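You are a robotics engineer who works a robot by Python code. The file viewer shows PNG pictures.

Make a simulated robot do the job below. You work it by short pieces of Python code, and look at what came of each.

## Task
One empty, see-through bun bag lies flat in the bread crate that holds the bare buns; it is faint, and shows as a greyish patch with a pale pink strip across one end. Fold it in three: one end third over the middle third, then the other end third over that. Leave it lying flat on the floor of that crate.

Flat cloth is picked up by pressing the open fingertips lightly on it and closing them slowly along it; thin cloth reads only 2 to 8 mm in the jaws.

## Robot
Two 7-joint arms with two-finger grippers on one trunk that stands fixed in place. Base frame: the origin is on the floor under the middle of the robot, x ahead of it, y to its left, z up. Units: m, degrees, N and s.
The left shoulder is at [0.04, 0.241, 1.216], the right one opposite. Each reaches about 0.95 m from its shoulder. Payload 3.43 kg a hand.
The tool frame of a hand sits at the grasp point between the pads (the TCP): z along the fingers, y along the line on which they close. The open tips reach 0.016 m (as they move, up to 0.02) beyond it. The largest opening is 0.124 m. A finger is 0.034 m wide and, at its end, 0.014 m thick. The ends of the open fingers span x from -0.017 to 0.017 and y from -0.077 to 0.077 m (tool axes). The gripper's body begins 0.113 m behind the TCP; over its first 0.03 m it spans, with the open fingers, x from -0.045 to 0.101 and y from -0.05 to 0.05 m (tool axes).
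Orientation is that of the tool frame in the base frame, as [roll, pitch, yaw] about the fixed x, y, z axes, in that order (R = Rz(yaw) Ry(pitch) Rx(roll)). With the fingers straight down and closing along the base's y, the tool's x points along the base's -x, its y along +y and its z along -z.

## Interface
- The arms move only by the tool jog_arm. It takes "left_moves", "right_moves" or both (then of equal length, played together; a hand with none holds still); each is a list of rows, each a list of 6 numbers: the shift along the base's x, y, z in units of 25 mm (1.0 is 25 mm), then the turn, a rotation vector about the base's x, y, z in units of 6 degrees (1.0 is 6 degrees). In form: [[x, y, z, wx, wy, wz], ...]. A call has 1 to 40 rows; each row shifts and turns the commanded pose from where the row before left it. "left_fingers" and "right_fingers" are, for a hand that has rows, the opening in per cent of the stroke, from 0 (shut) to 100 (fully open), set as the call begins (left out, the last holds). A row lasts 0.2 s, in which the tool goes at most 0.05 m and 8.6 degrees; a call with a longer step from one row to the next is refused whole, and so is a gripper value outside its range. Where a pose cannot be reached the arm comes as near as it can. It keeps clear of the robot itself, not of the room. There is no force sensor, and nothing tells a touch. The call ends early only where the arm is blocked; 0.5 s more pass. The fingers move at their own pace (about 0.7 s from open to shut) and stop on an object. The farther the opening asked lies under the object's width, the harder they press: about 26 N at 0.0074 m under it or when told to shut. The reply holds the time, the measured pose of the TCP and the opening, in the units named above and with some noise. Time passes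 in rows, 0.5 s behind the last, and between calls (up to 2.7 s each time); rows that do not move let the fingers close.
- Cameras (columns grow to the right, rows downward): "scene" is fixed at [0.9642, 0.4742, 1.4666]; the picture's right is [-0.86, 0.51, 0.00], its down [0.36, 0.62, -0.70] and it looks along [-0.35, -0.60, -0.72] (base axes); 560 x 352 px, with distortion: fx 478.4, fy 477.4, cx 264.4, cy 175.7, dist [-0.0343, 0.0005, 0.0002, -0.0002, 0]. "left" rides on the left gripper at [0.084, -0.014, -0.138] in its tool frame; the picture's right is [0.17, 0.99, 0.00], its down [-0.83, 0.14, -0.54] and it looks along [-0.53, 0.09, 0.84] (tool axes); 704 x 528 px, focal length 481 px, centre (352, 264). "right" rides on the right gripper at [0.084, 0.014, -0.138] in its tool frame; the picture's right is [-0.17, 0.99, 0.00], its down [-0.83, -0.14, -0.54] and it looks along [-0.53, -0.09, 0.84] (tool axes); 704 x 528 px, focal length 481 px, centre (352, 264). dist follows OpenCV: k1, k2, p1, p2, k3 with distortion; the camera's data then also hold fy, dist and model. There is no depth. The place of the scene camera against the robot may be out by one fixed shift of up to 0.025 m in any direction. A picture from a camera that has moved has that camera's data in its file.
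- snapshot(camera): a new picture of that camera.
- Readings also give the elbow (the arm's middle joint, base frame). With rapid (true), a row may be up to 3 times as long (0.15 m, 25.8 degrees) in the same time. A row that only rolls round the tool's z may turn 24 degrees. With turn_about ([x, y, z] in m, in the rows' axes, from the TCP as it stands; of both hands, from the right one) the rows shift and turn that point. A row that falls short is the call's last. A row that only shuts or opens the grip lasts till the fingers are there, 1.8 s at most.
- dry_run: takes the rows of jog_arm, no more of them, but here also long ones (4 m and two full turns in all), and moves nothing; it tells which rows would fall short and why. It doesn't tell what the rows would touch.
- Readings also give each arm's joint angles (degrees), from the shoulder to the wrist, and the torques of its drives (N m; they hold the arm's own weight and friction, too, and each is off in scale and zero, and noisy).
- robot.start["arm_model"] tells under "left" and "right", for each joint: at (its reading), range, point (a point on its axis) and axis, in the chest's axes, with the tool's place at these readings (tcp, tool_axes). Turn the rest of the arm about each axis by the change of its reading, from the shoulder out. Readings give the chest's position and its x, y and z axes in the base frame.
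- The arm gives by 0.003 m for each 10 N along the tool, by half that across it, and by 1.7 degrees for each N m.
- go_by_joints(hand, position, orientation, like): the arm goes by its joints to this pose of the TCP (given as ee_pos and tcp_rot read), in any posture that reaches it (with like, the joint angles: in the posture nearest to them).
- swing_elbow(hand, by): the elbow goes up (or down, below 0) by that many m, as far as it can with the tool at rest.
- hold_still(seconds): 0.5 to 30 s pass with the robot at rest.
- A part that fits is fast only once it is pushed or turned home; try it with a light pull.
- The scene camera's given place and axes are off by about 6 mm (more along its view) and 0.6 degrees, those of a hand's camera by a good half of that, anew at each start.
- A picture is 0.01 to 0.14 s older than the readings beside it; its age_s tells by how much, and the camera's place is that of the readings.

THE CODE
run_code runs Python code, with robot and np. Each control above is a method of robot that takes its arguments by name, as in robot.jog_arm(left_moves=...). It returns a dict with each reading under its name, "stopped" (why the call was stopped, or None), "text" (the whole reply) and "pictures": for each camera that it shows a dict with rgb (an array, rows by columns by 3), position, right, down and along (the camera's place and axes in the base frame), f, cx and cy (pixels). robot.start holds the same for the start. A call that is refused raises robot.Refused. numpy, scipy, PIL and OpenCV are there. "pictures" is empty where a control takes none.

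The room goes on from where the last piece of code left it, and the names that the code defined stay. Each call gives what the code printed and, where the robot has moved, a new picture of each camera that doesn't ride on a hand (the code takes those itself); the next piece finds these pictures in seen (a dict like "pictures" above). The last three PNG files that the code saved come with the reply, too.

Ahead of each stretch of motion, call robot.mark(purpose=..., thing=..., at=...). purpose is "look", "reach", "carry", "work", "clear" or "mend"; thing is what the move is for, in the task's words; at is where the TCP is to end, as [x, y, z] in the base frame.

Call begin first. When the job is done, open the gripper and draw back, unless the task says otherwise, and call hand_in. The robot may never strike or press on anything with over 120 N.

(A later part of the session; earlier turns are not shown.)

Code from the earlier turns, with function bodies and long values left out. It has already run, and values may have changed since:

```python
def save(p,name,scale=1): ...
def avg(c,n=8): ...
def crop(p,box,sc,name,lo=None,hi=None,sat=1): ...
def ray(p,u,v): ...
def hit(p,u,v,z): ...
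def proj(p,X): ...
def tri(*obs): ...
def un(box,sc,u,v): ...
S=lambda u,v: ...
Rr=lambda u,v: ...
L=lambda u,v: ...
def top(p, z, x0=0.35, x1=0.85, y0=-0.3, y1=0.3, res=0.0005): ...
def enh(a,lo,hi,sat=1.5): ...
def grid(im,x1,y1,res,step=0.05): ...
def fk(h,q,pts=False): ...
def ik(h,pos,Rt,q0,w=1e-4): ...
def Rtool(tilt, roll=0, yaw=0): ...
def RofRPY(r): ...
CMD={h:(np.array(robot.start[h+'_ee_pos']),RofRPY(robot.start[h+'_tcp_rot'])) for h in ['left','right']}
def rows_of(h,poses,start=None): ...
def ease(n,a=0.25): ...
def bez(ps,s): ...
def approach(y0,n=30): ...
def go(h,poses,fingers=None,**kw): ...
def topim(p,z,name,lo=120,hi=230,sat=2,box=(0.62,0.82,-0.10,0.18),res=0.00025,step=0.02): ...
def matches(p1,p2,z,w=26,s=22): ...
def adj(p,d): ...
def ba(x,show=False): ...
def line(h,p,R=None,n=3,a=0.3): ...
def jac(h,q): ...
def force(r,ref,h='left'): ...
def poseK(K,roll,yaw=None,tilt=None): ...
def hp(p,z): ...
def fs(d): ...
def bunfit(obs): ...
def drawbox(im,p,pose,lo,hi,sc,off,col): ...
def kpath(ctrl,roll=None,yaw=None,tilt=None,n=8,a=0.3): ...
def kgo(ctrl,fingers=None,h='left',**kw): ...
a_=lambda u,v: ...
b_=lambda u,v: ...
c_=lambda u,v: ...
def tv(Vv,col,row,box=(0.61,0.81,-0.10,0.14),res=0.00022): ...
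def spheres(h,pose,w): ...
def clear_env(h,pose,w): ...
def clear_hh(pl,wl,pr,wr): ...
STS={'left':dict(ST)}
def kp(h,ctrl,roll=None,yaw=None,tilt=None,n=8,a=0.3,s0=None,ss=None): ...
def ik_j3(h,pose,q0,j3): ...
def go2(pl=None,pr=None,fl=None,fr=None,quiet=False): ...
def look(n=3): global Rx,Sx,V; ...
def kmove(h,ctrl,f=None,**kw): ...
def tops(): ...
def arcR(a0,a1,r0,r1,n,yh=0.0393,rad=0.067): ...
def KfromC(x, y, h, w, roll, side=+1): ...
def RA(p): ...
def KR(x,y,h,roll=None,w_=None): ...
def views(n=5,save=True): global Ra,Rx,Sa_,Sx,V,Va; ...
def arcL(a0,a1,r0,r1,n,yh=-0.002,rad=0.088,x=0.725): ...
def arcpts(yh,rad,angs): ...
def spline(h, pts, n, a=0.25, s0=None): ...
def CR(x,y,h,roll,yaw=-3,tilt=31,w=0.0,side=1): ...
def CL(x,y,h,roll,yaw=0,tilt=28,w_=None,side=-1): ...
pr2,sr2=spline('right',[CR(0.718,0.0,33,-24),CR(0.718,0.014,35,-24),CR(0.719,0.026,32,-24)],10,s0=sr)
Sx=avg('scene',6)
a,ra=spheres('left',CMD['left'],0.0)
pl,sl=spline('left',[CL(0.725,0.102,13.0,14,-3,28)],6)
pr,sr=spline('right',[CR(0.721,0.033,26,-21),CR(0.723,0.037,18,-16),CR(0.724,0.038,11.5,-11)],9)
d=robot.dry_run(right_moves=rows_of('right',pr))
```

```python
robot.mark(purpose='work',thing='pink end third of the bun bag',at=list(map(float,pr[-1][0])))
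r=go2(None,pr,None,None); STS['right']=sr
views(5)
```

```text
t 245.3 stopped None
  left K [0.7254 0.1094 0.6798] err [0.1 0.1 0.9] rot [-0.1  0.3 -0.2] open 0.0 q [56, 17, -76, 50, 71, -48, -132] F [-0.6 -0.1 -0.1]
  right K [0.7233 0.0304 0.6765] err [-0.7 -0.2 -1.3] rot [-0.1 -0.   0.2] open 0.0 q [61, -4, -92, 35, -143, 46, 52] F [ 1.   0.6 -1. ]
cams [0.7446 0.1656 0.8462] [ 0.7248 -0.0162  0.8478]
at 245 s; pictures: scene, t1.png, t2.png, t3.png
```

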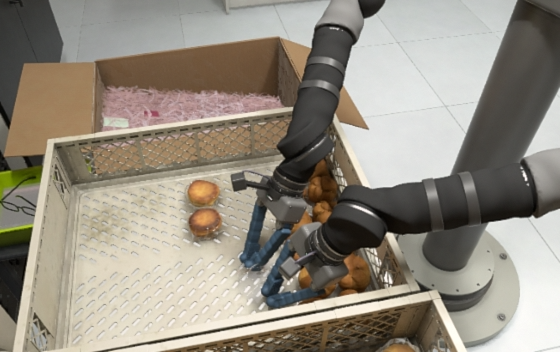

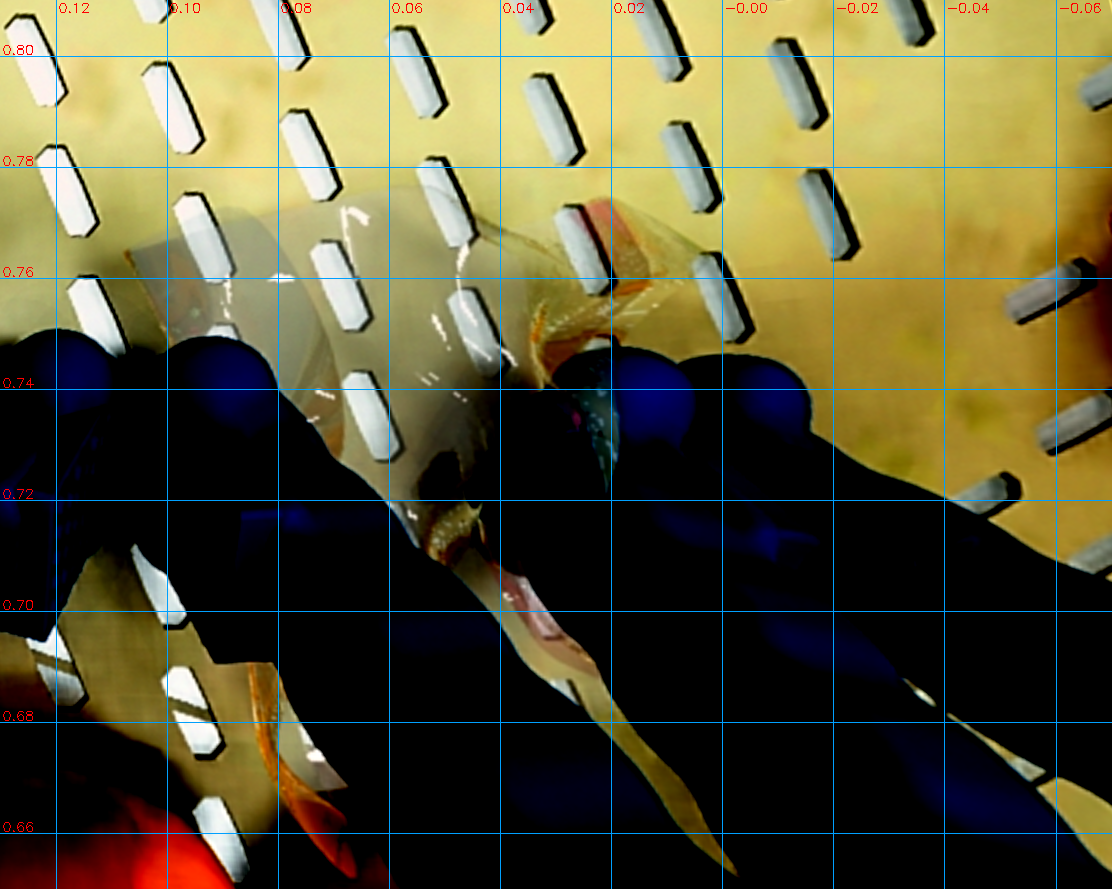

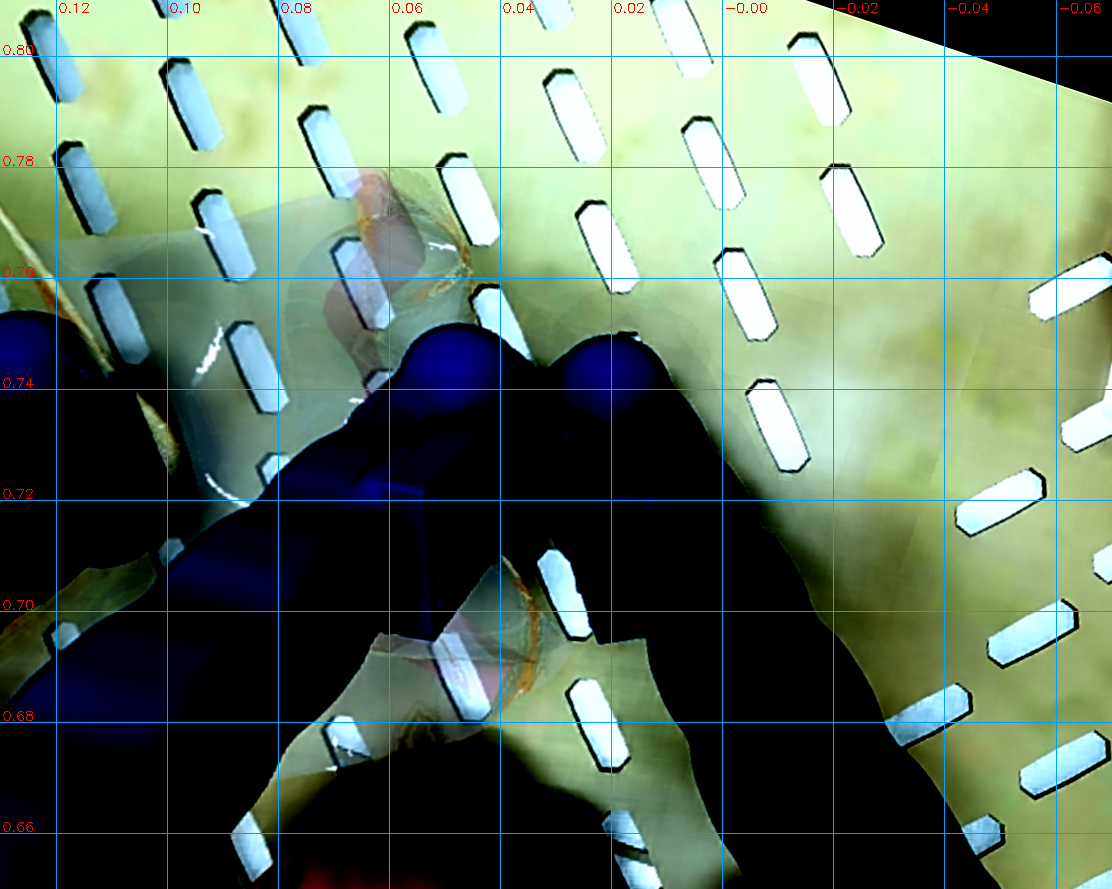

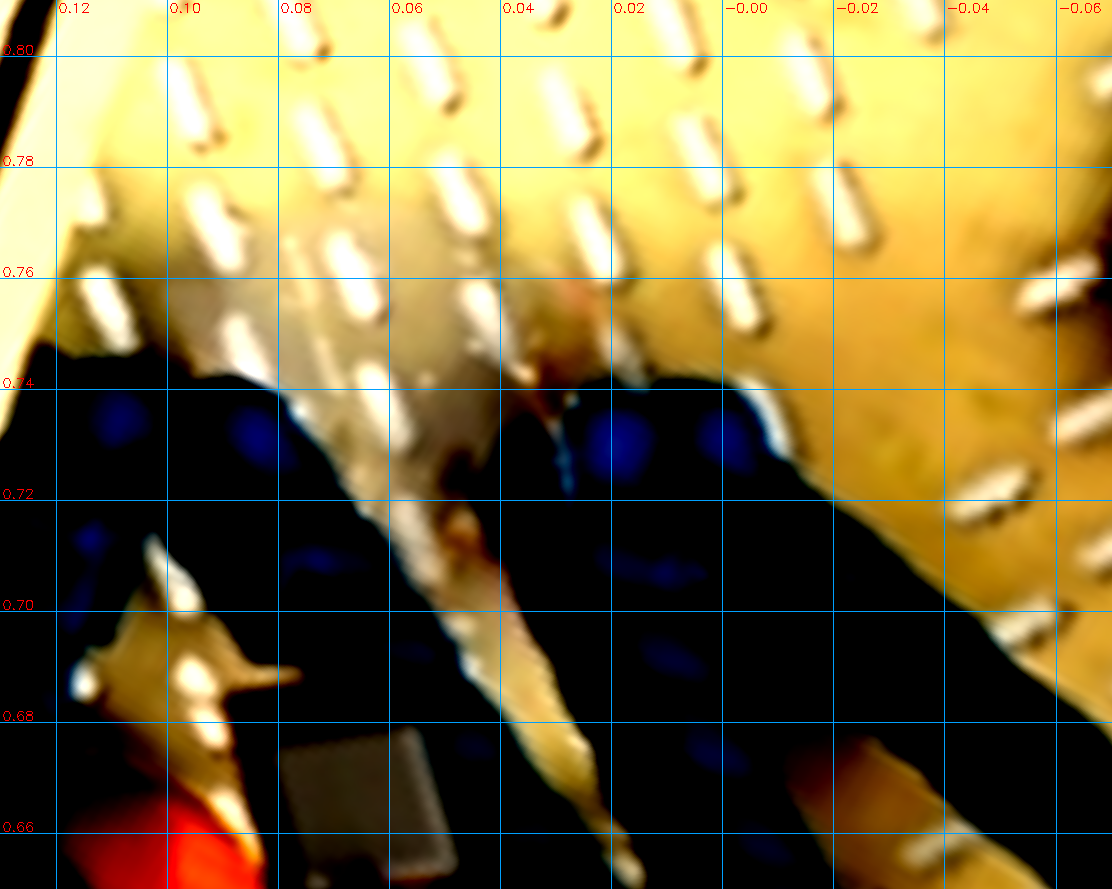

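```python
Rx=avg('right',8); V=avg('left',8); Sx=avg('scene',8)
crop(Rx,(110,130,450,440),3.2,'r.png',20,235,1.8); crop(V,(230,100,640,480),2.7,'l.png',20,230,1.8); crop(Sx,(210,220,320,320),9,'s.png',20,225,1.6)
```

```text
at 245 s; pictures: r.png, l.png, s.png
```

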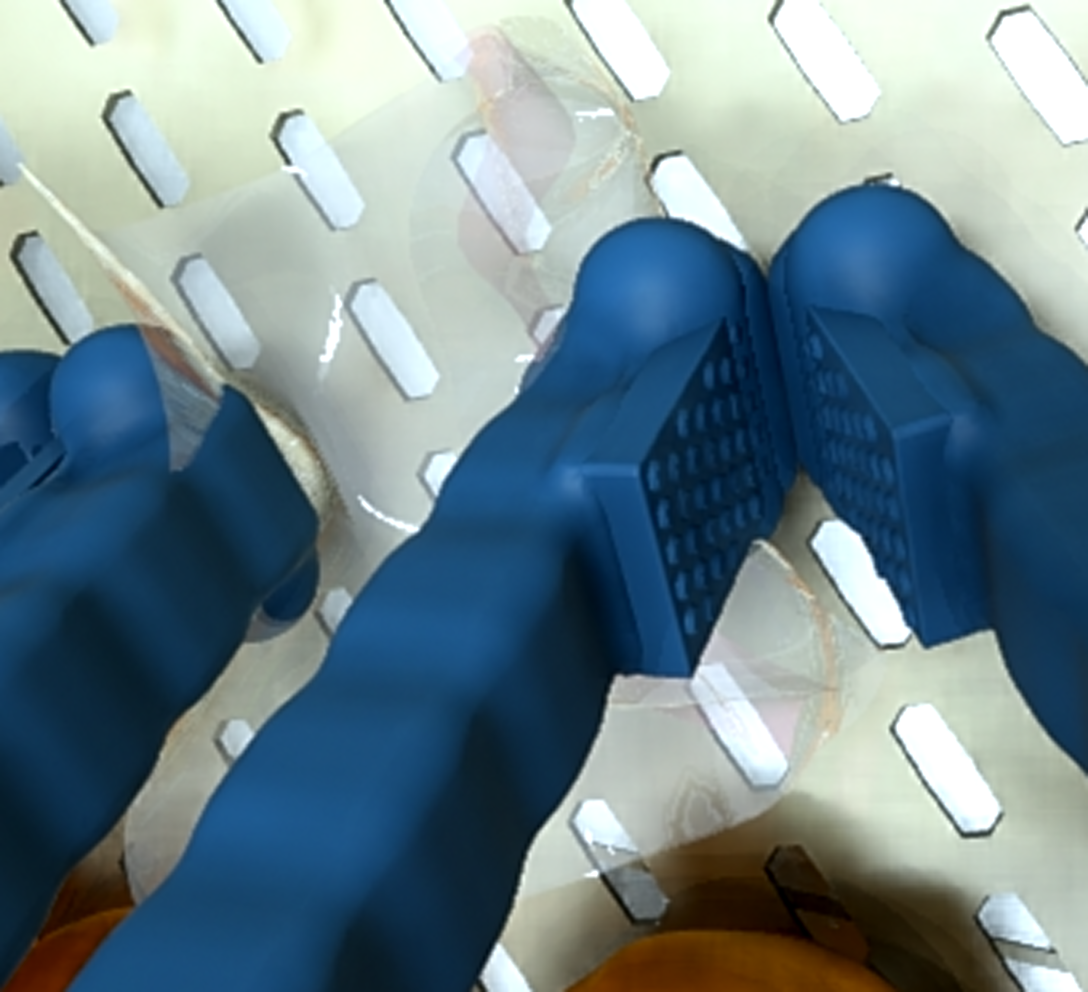

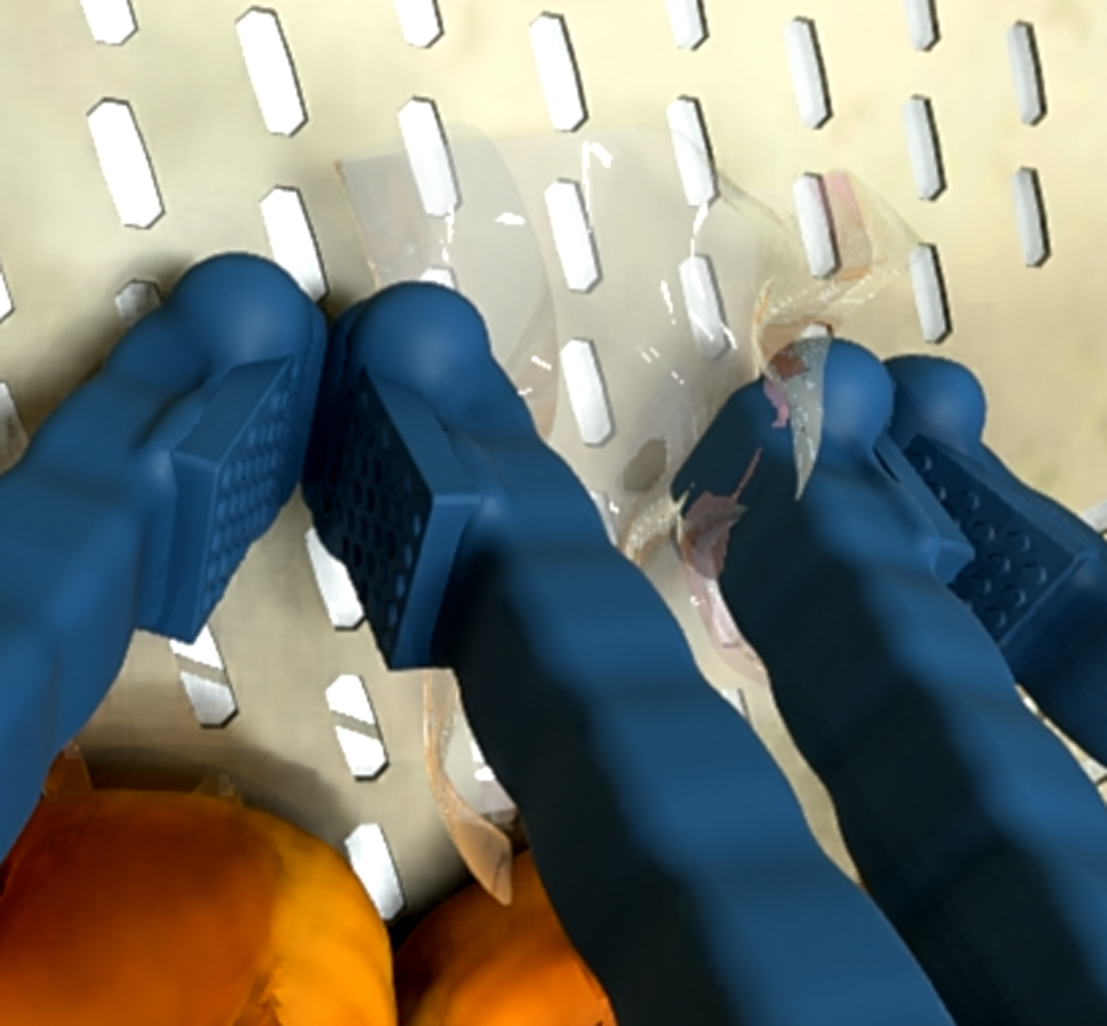

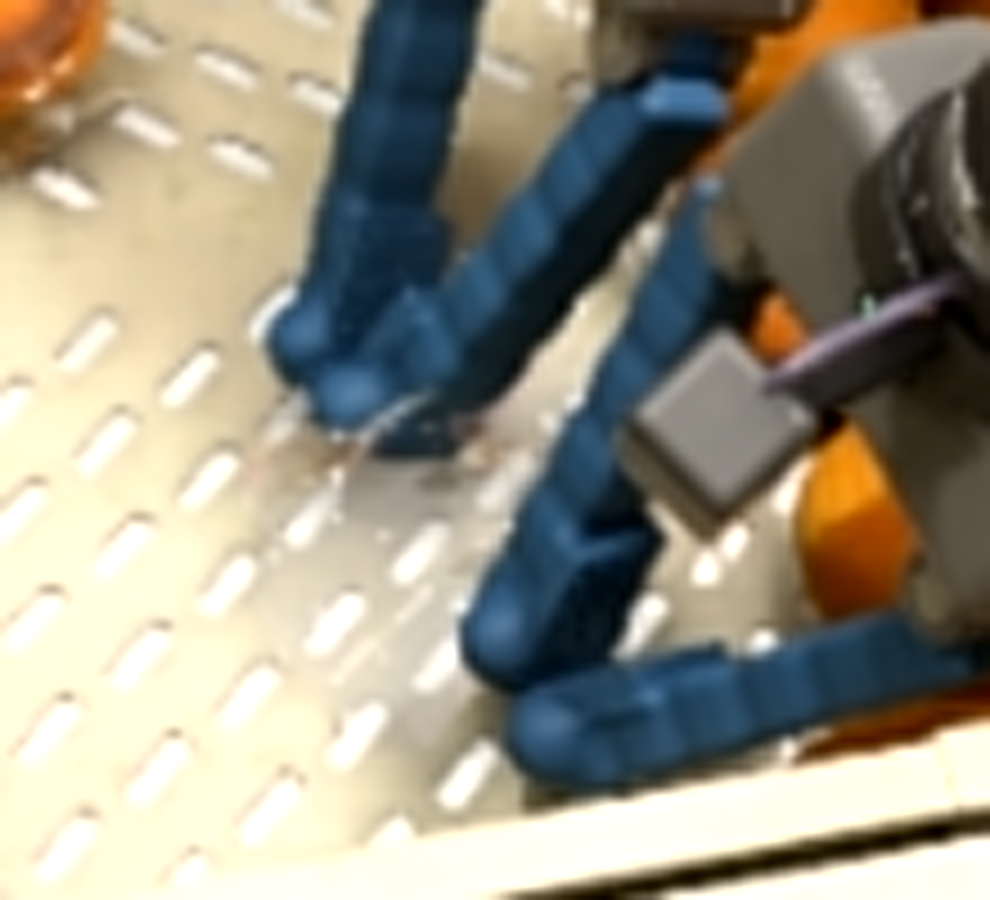

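```python
pr,sr=spline('right',[CR(0.723,0.022,14,-14),CR(0.722,-0.005,20,-19),CR(0.722,-0.030,24,-22)],12)
pl,sl=spline('left',[(0.725,0.111,0.695,14,-2,28),(0.726,0.106,0.725,13,0,28),(0.727,0.085,0.748,12,4,28)],10)
pl=[CMD['left']]*2+pl
print(min(clear_hh(a,0.0,b,0.0) for a,b in zip(pl,pr)), np.min([clear_env('left',p,0.0) for p in pl],axis=0), np.min([clear_env('right',p,0.0) for p in pr],axis=0))
robot.mark(purpose='mend',thing='pink end third of the bun bag',at=list(map(float,pl[-1][0])))
r=go2(pl,pr,None,None); STS['right']=sr; STS['left']=sl
views(5)
print({h:[j['range'] for j in robot.start['arm_model'][h]['joints']] if 'joints' in robot.start['arm_model'][h] else robot.start['arm_model'][h].keys() for h in ('left','right')})
```

```text
30 [12.  4.  2.] [15.  73.   1.4]
t 248.3 stopped None
  left K [0.7293 0.085  0.7497] err [ 2.3 -0.   1.7] rot [ 0.1 -0.   0.3] open 0.0 q [60, 18, -76, 61, 65, -63, -107] F [-1.   0.1 -1.3]
  right K [ 0.7227 -0.0355  0.6891] err [0.8 1.6 0.3] rot [-0.4  0.2  0. ] open 0.0 q [60, 14, -89, 53, -136, 38, 53] F [-0.5  1.3 -0.2]
cams [0.7426 0.136  0.9179] [ 0.7218 -0.1156  0.8469]
{'left': dict_keys(['at', 'range', 'point', 'axis', 'slides', 'tcp', 'tool_axes']), 'right': dict_keys(['at', 'range', 'point', 'axis', 'slides', 'tcp', 'tool_axes'])}
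at 248 s; pictures: scene, t1.png, t2.png, t3.png
```

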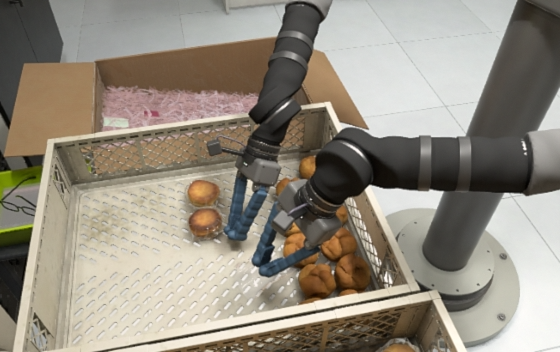

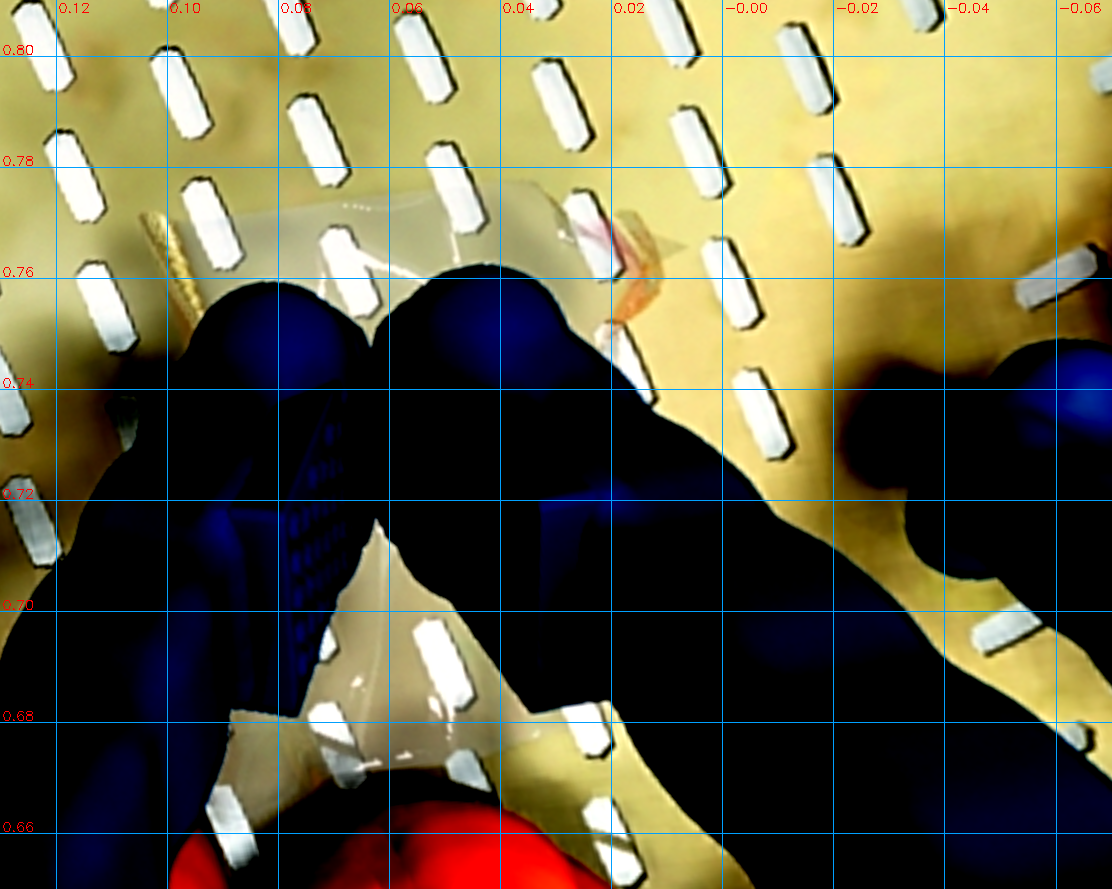

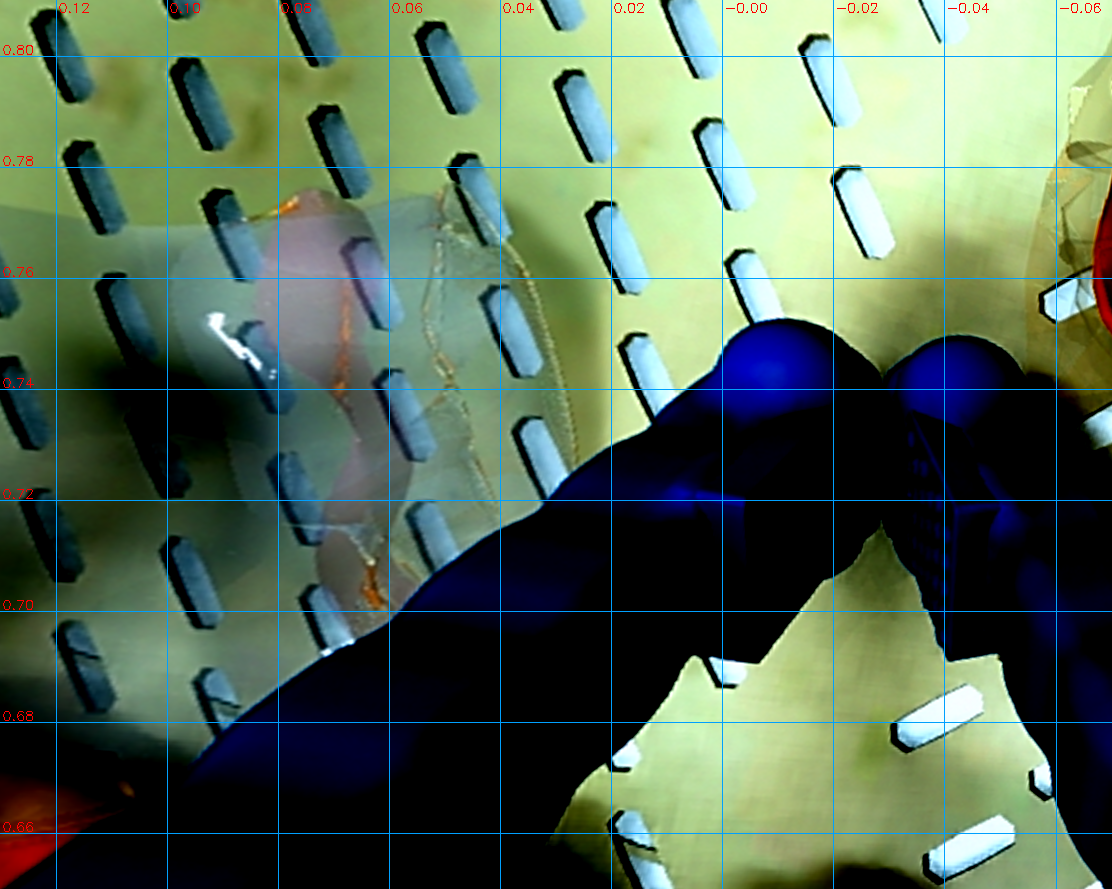

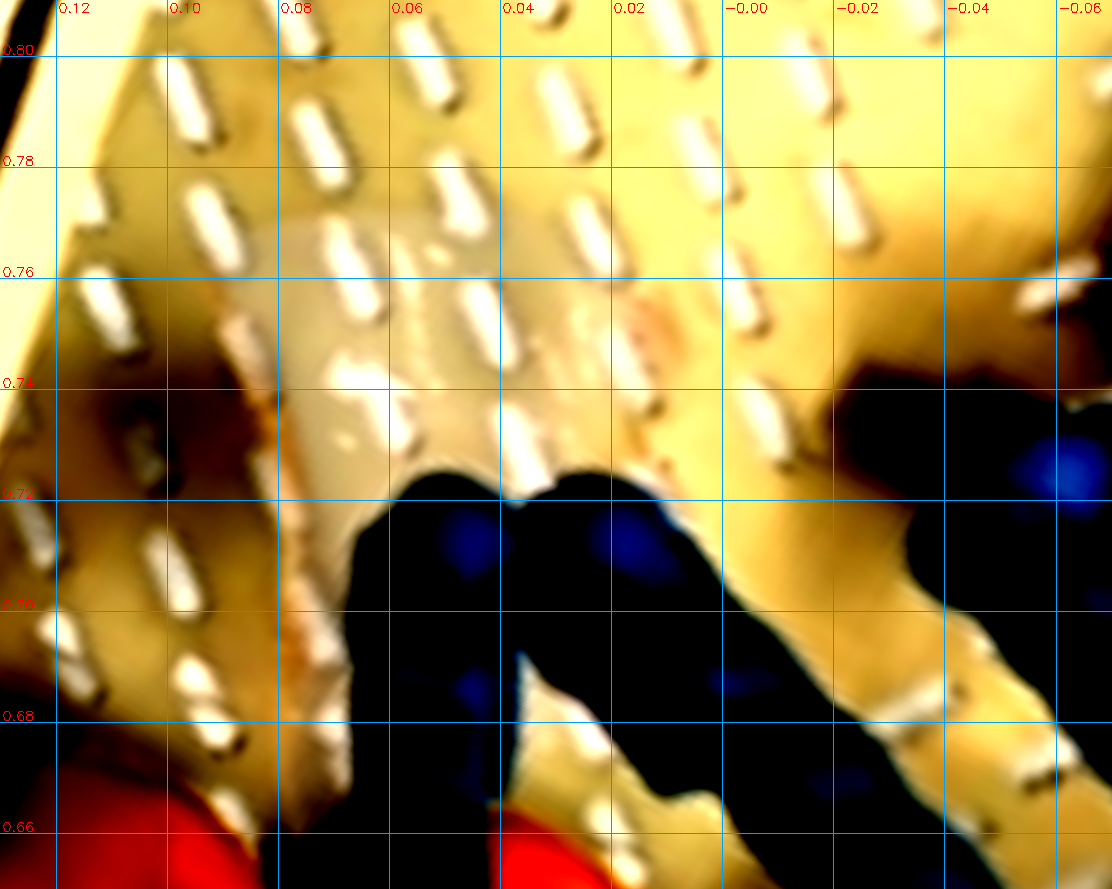

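```python
print(robot.start['arm_model']['left']['range'],robot.start['arm_model']['right']['range'])
w=0.030
pl,sl=spline('left',[(0.728,0.060,0.745,11,5,28),(0.728,0.042,0.734,10,6,28)],7)
print(min(clear_hh(a,w,CMD['right'],0.0) for a in pl), np.min([clear_env('left',p,w) for p in pl],axis=0))
robot.mark(purpose='reach',thing='pink end third of the bun bag',at=list(map(float,pl[-1][0])))
r=go2(pl,None,24,None,True); STS['left']=sl
BX=(0.64,0.80,-0.04,0.16)
views(5)
```

```text
[[-66.0, 170.0], [-23.0, 147.0], [-147.0, 147.0], [2.0, 144.0], [-164.0, 164.0], [-164.0, 164.0], [-172.0, 172.0]] [[-66.0, 170.0], [-23.0, 147.0], [-147.0, 147.0], [2.0, 144.0], [-164.0, 164.0], [-164.0, 164.0], [-172.0, 172.0]]
37 [63.  58.  55.1]
t 250.0 stopped None
  left K [0.7291 0.0414 0.7364] err [ 1.1 -0.6  2.4] rot [-0.1  0.   0.3] open 0.0303 q [61, 10, -78, 55, 61, -64, -102] F [-0.4  0.8  0.4]
cams [0.7404 0.0887 0.9058] [ 0.7216 -0.1168  0.848 ]
at 250 s; pictures: scene, t1.png, t2.png, t3.png
```

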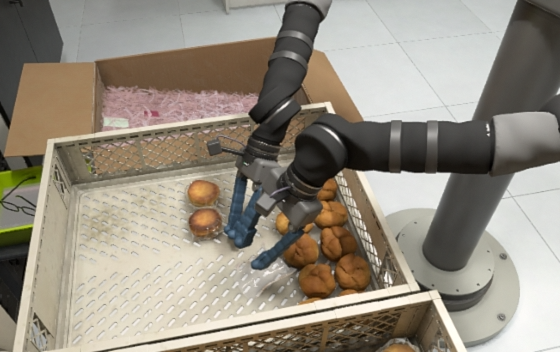

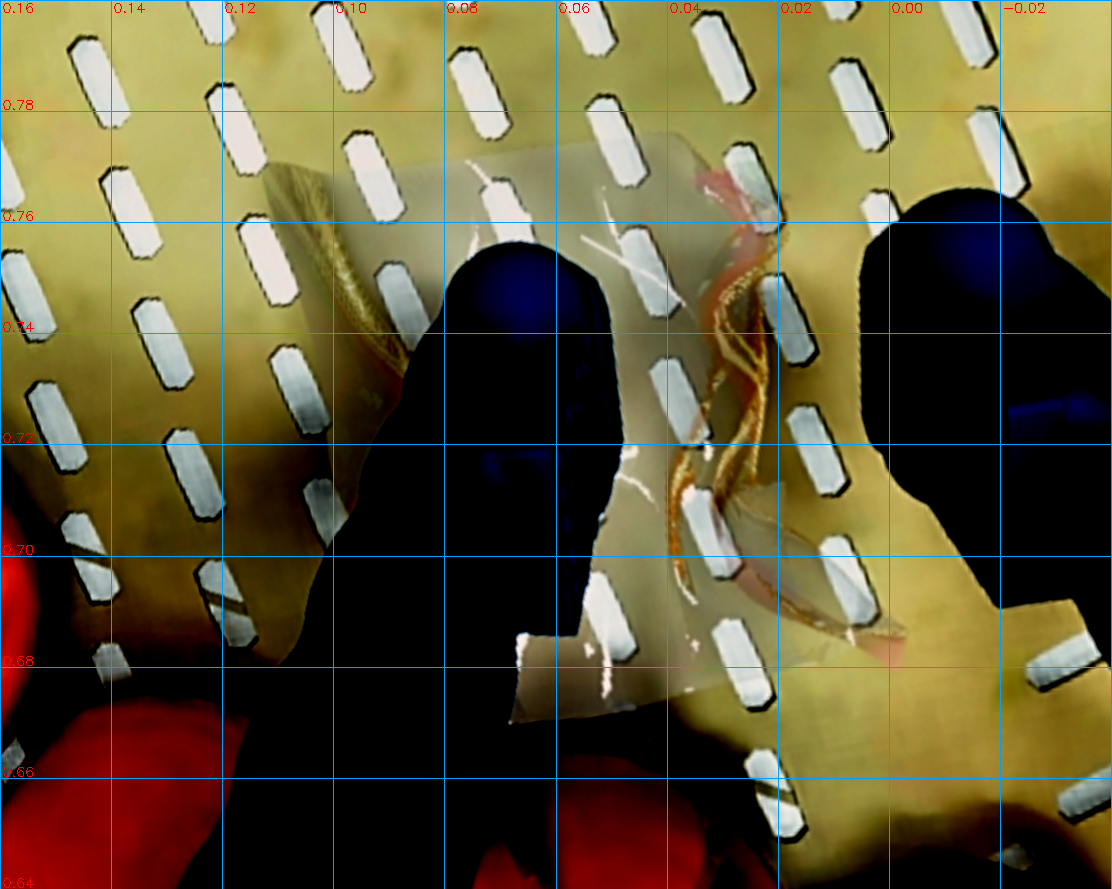

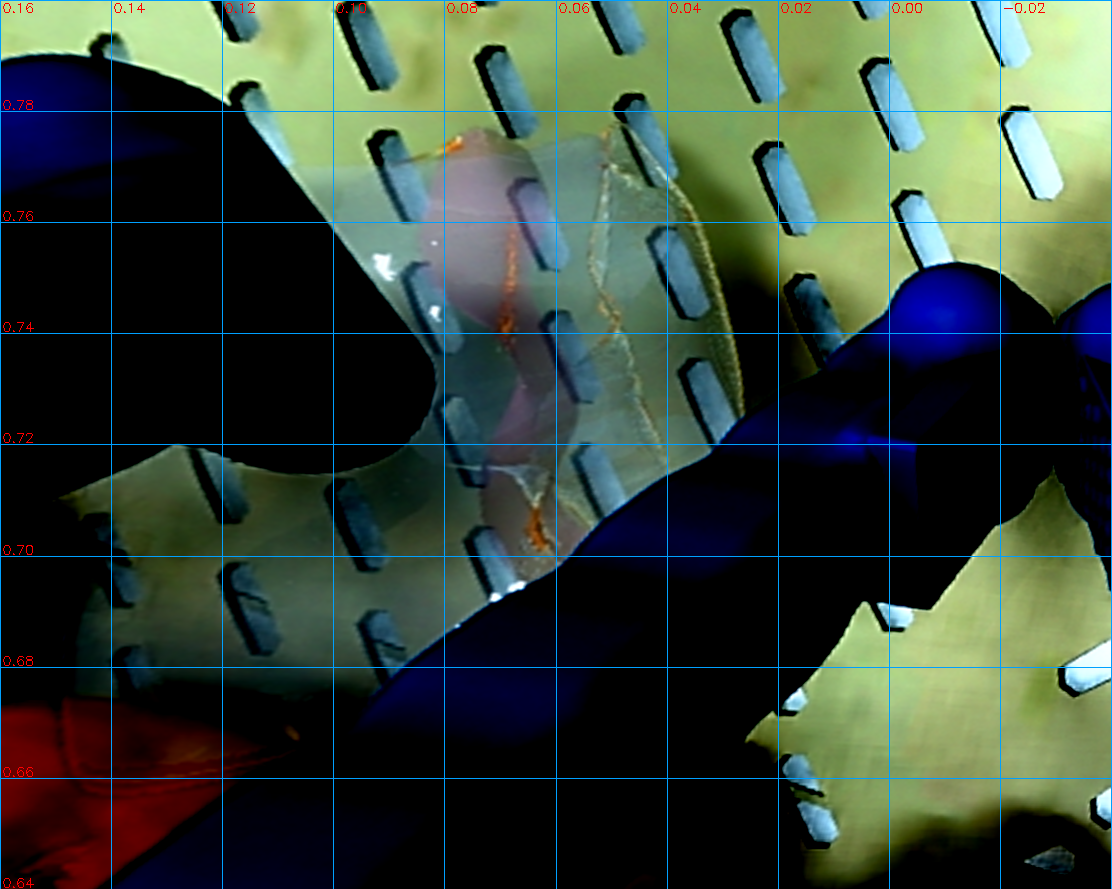

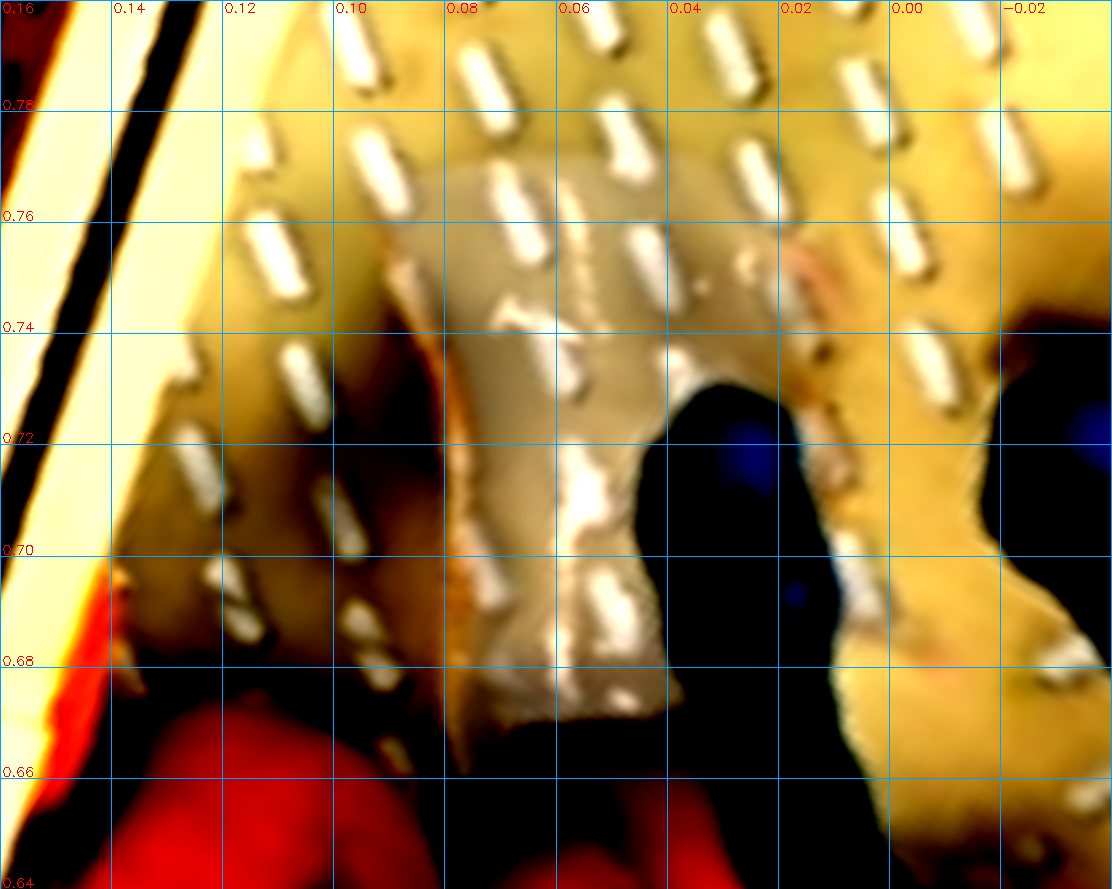

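```python
w=0.036
pl,sl=spline('left',[(0.721,0.036,0.718,8,7,28),(0.717,0.034,0.7005,7,8,28)],7)
print(min(clear_hh(a,w,CMD['right'],0.0) for a in pl), np.min([clear_env('left',p,w) for p in pl],axis=0))
robot.mark(purpose='reach',thing='pink end third of the bun bag',at=list(map(float,pl[-1][0])))
r=go2(pl,None,29,None,True); STS['left']=sl
views(4); crop(V,(200,150,560,450),3,'t3.png',20,230,1.8)
```

```text
18 [38.  83.  22.5]
t 251.9 stopped None
  left K [0.7185 0.0341 0.7011] err [1.5 0.2 0.6] rot [-0.2  0.2  0. ] open 0.036 q [59, 6, -79, 49, 57, -64, -99] F [ 1.1  0.1 -1. ]
cams [0.7292 0.0721 0.8729] [ 0.7216 -0.1169  0.848 ]
at 252 s; pictures: scene, t1.png, t2.png, t3.png
```

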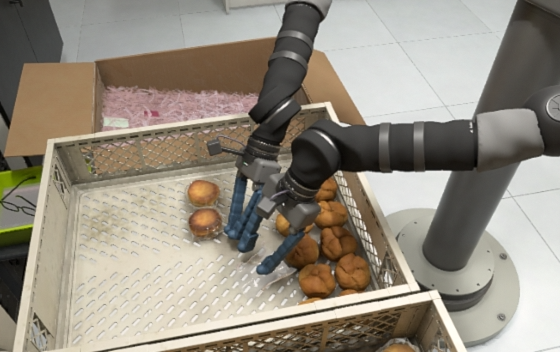

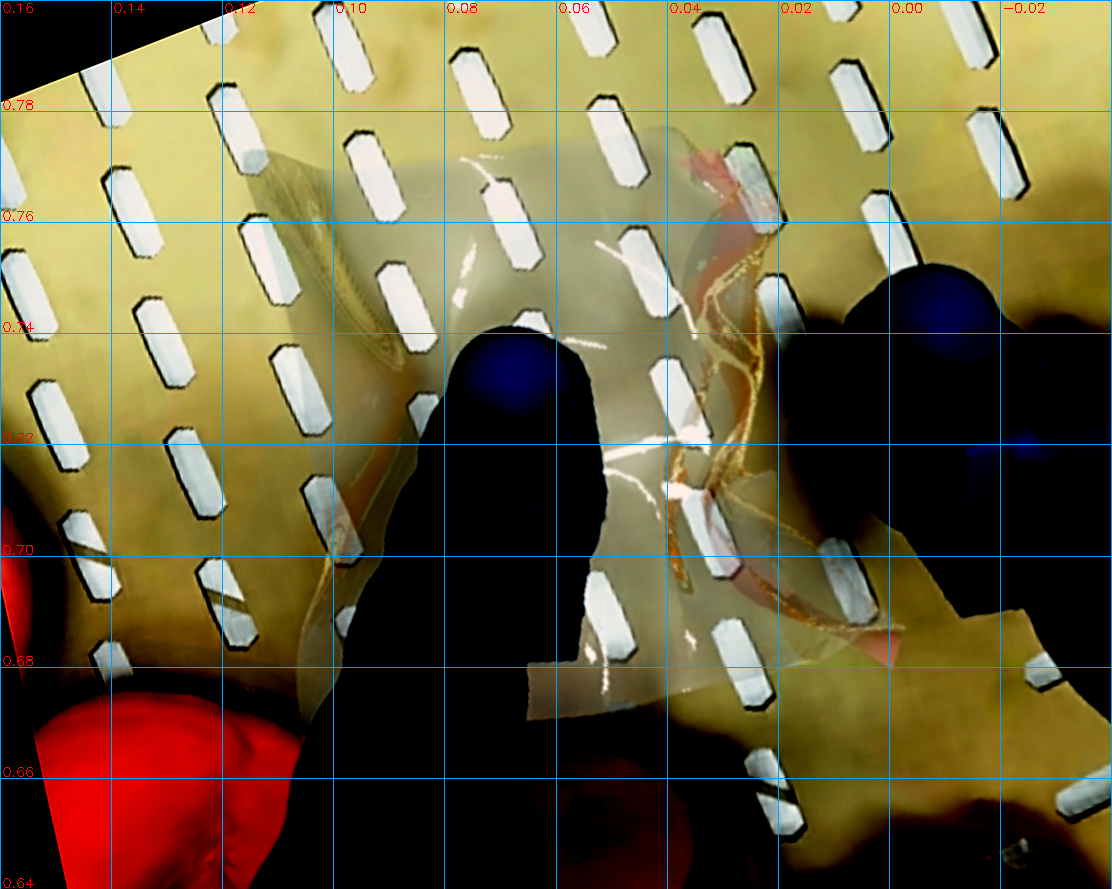

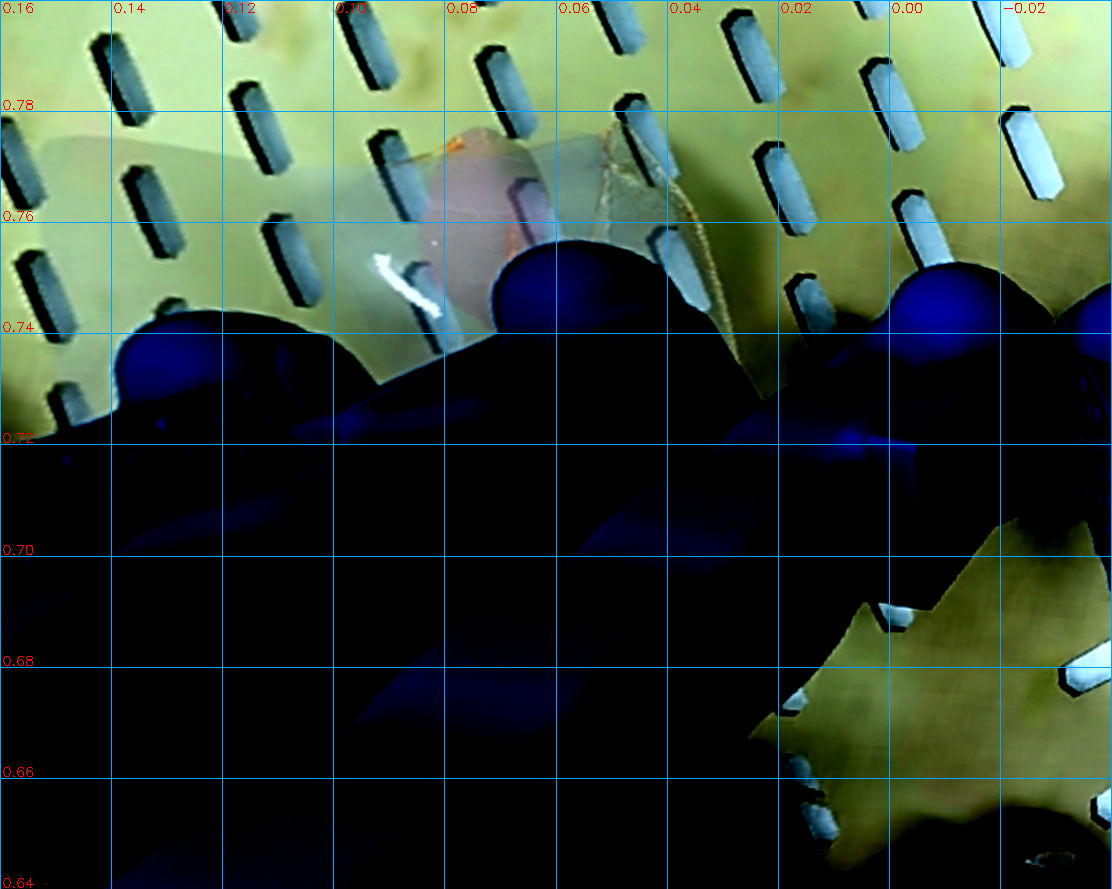

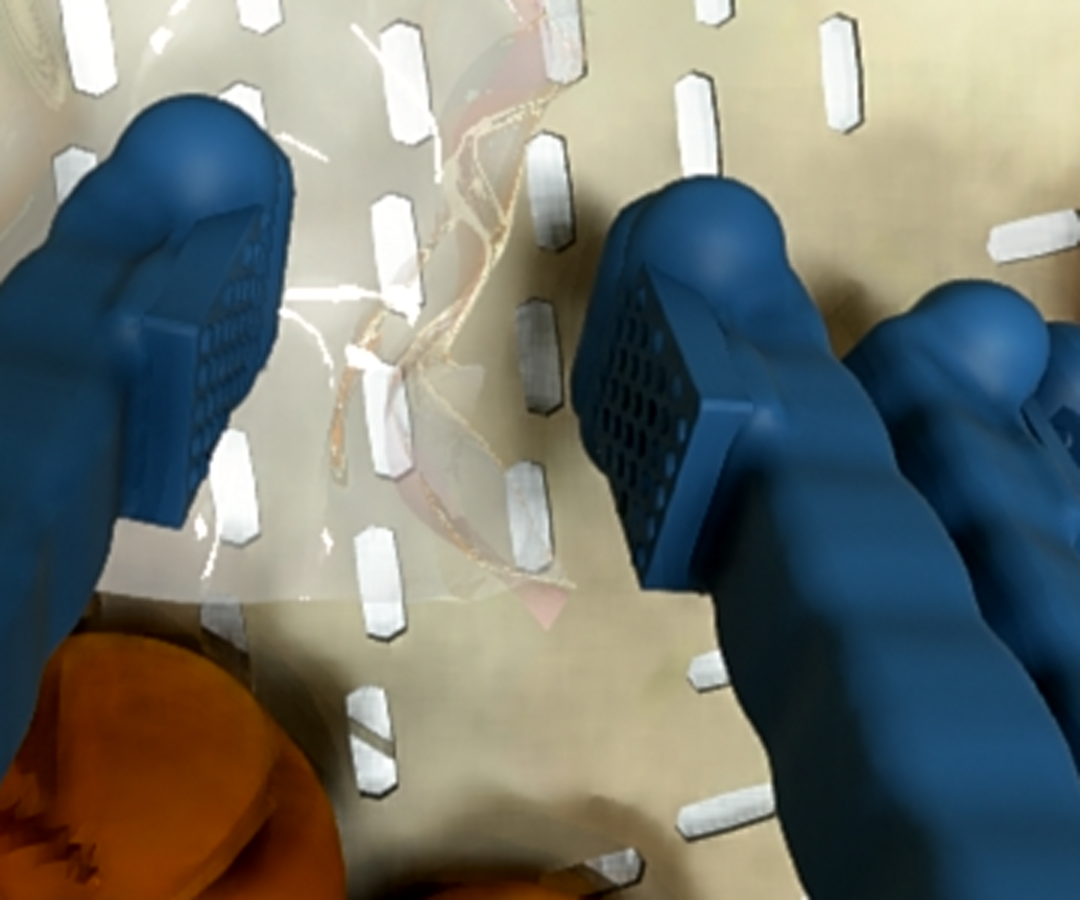

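```python
w=0.0
r=go2([CMD['left']]*2,None,0,None,True)
views(4); crop(V,(150,100,560,450),2.6,'t3.png',20,230,1.8)
```

```text
t 253.1 stopped None
  left K [0.7185 0.0344 0.7013] err [1.5 0.5 0.8] rot [-0.2  0.2  0. ] open 0.0018 q [59, 6, -79, 50, 57, -64, -99] F [0.1 0.9 0.2]
cams [0.7291 0.0725 0.873 ] [ 0.7216 -0.1169  0.848 ]
at 259 s; pictures: scene, t1.png, t2.png, t3.png
```

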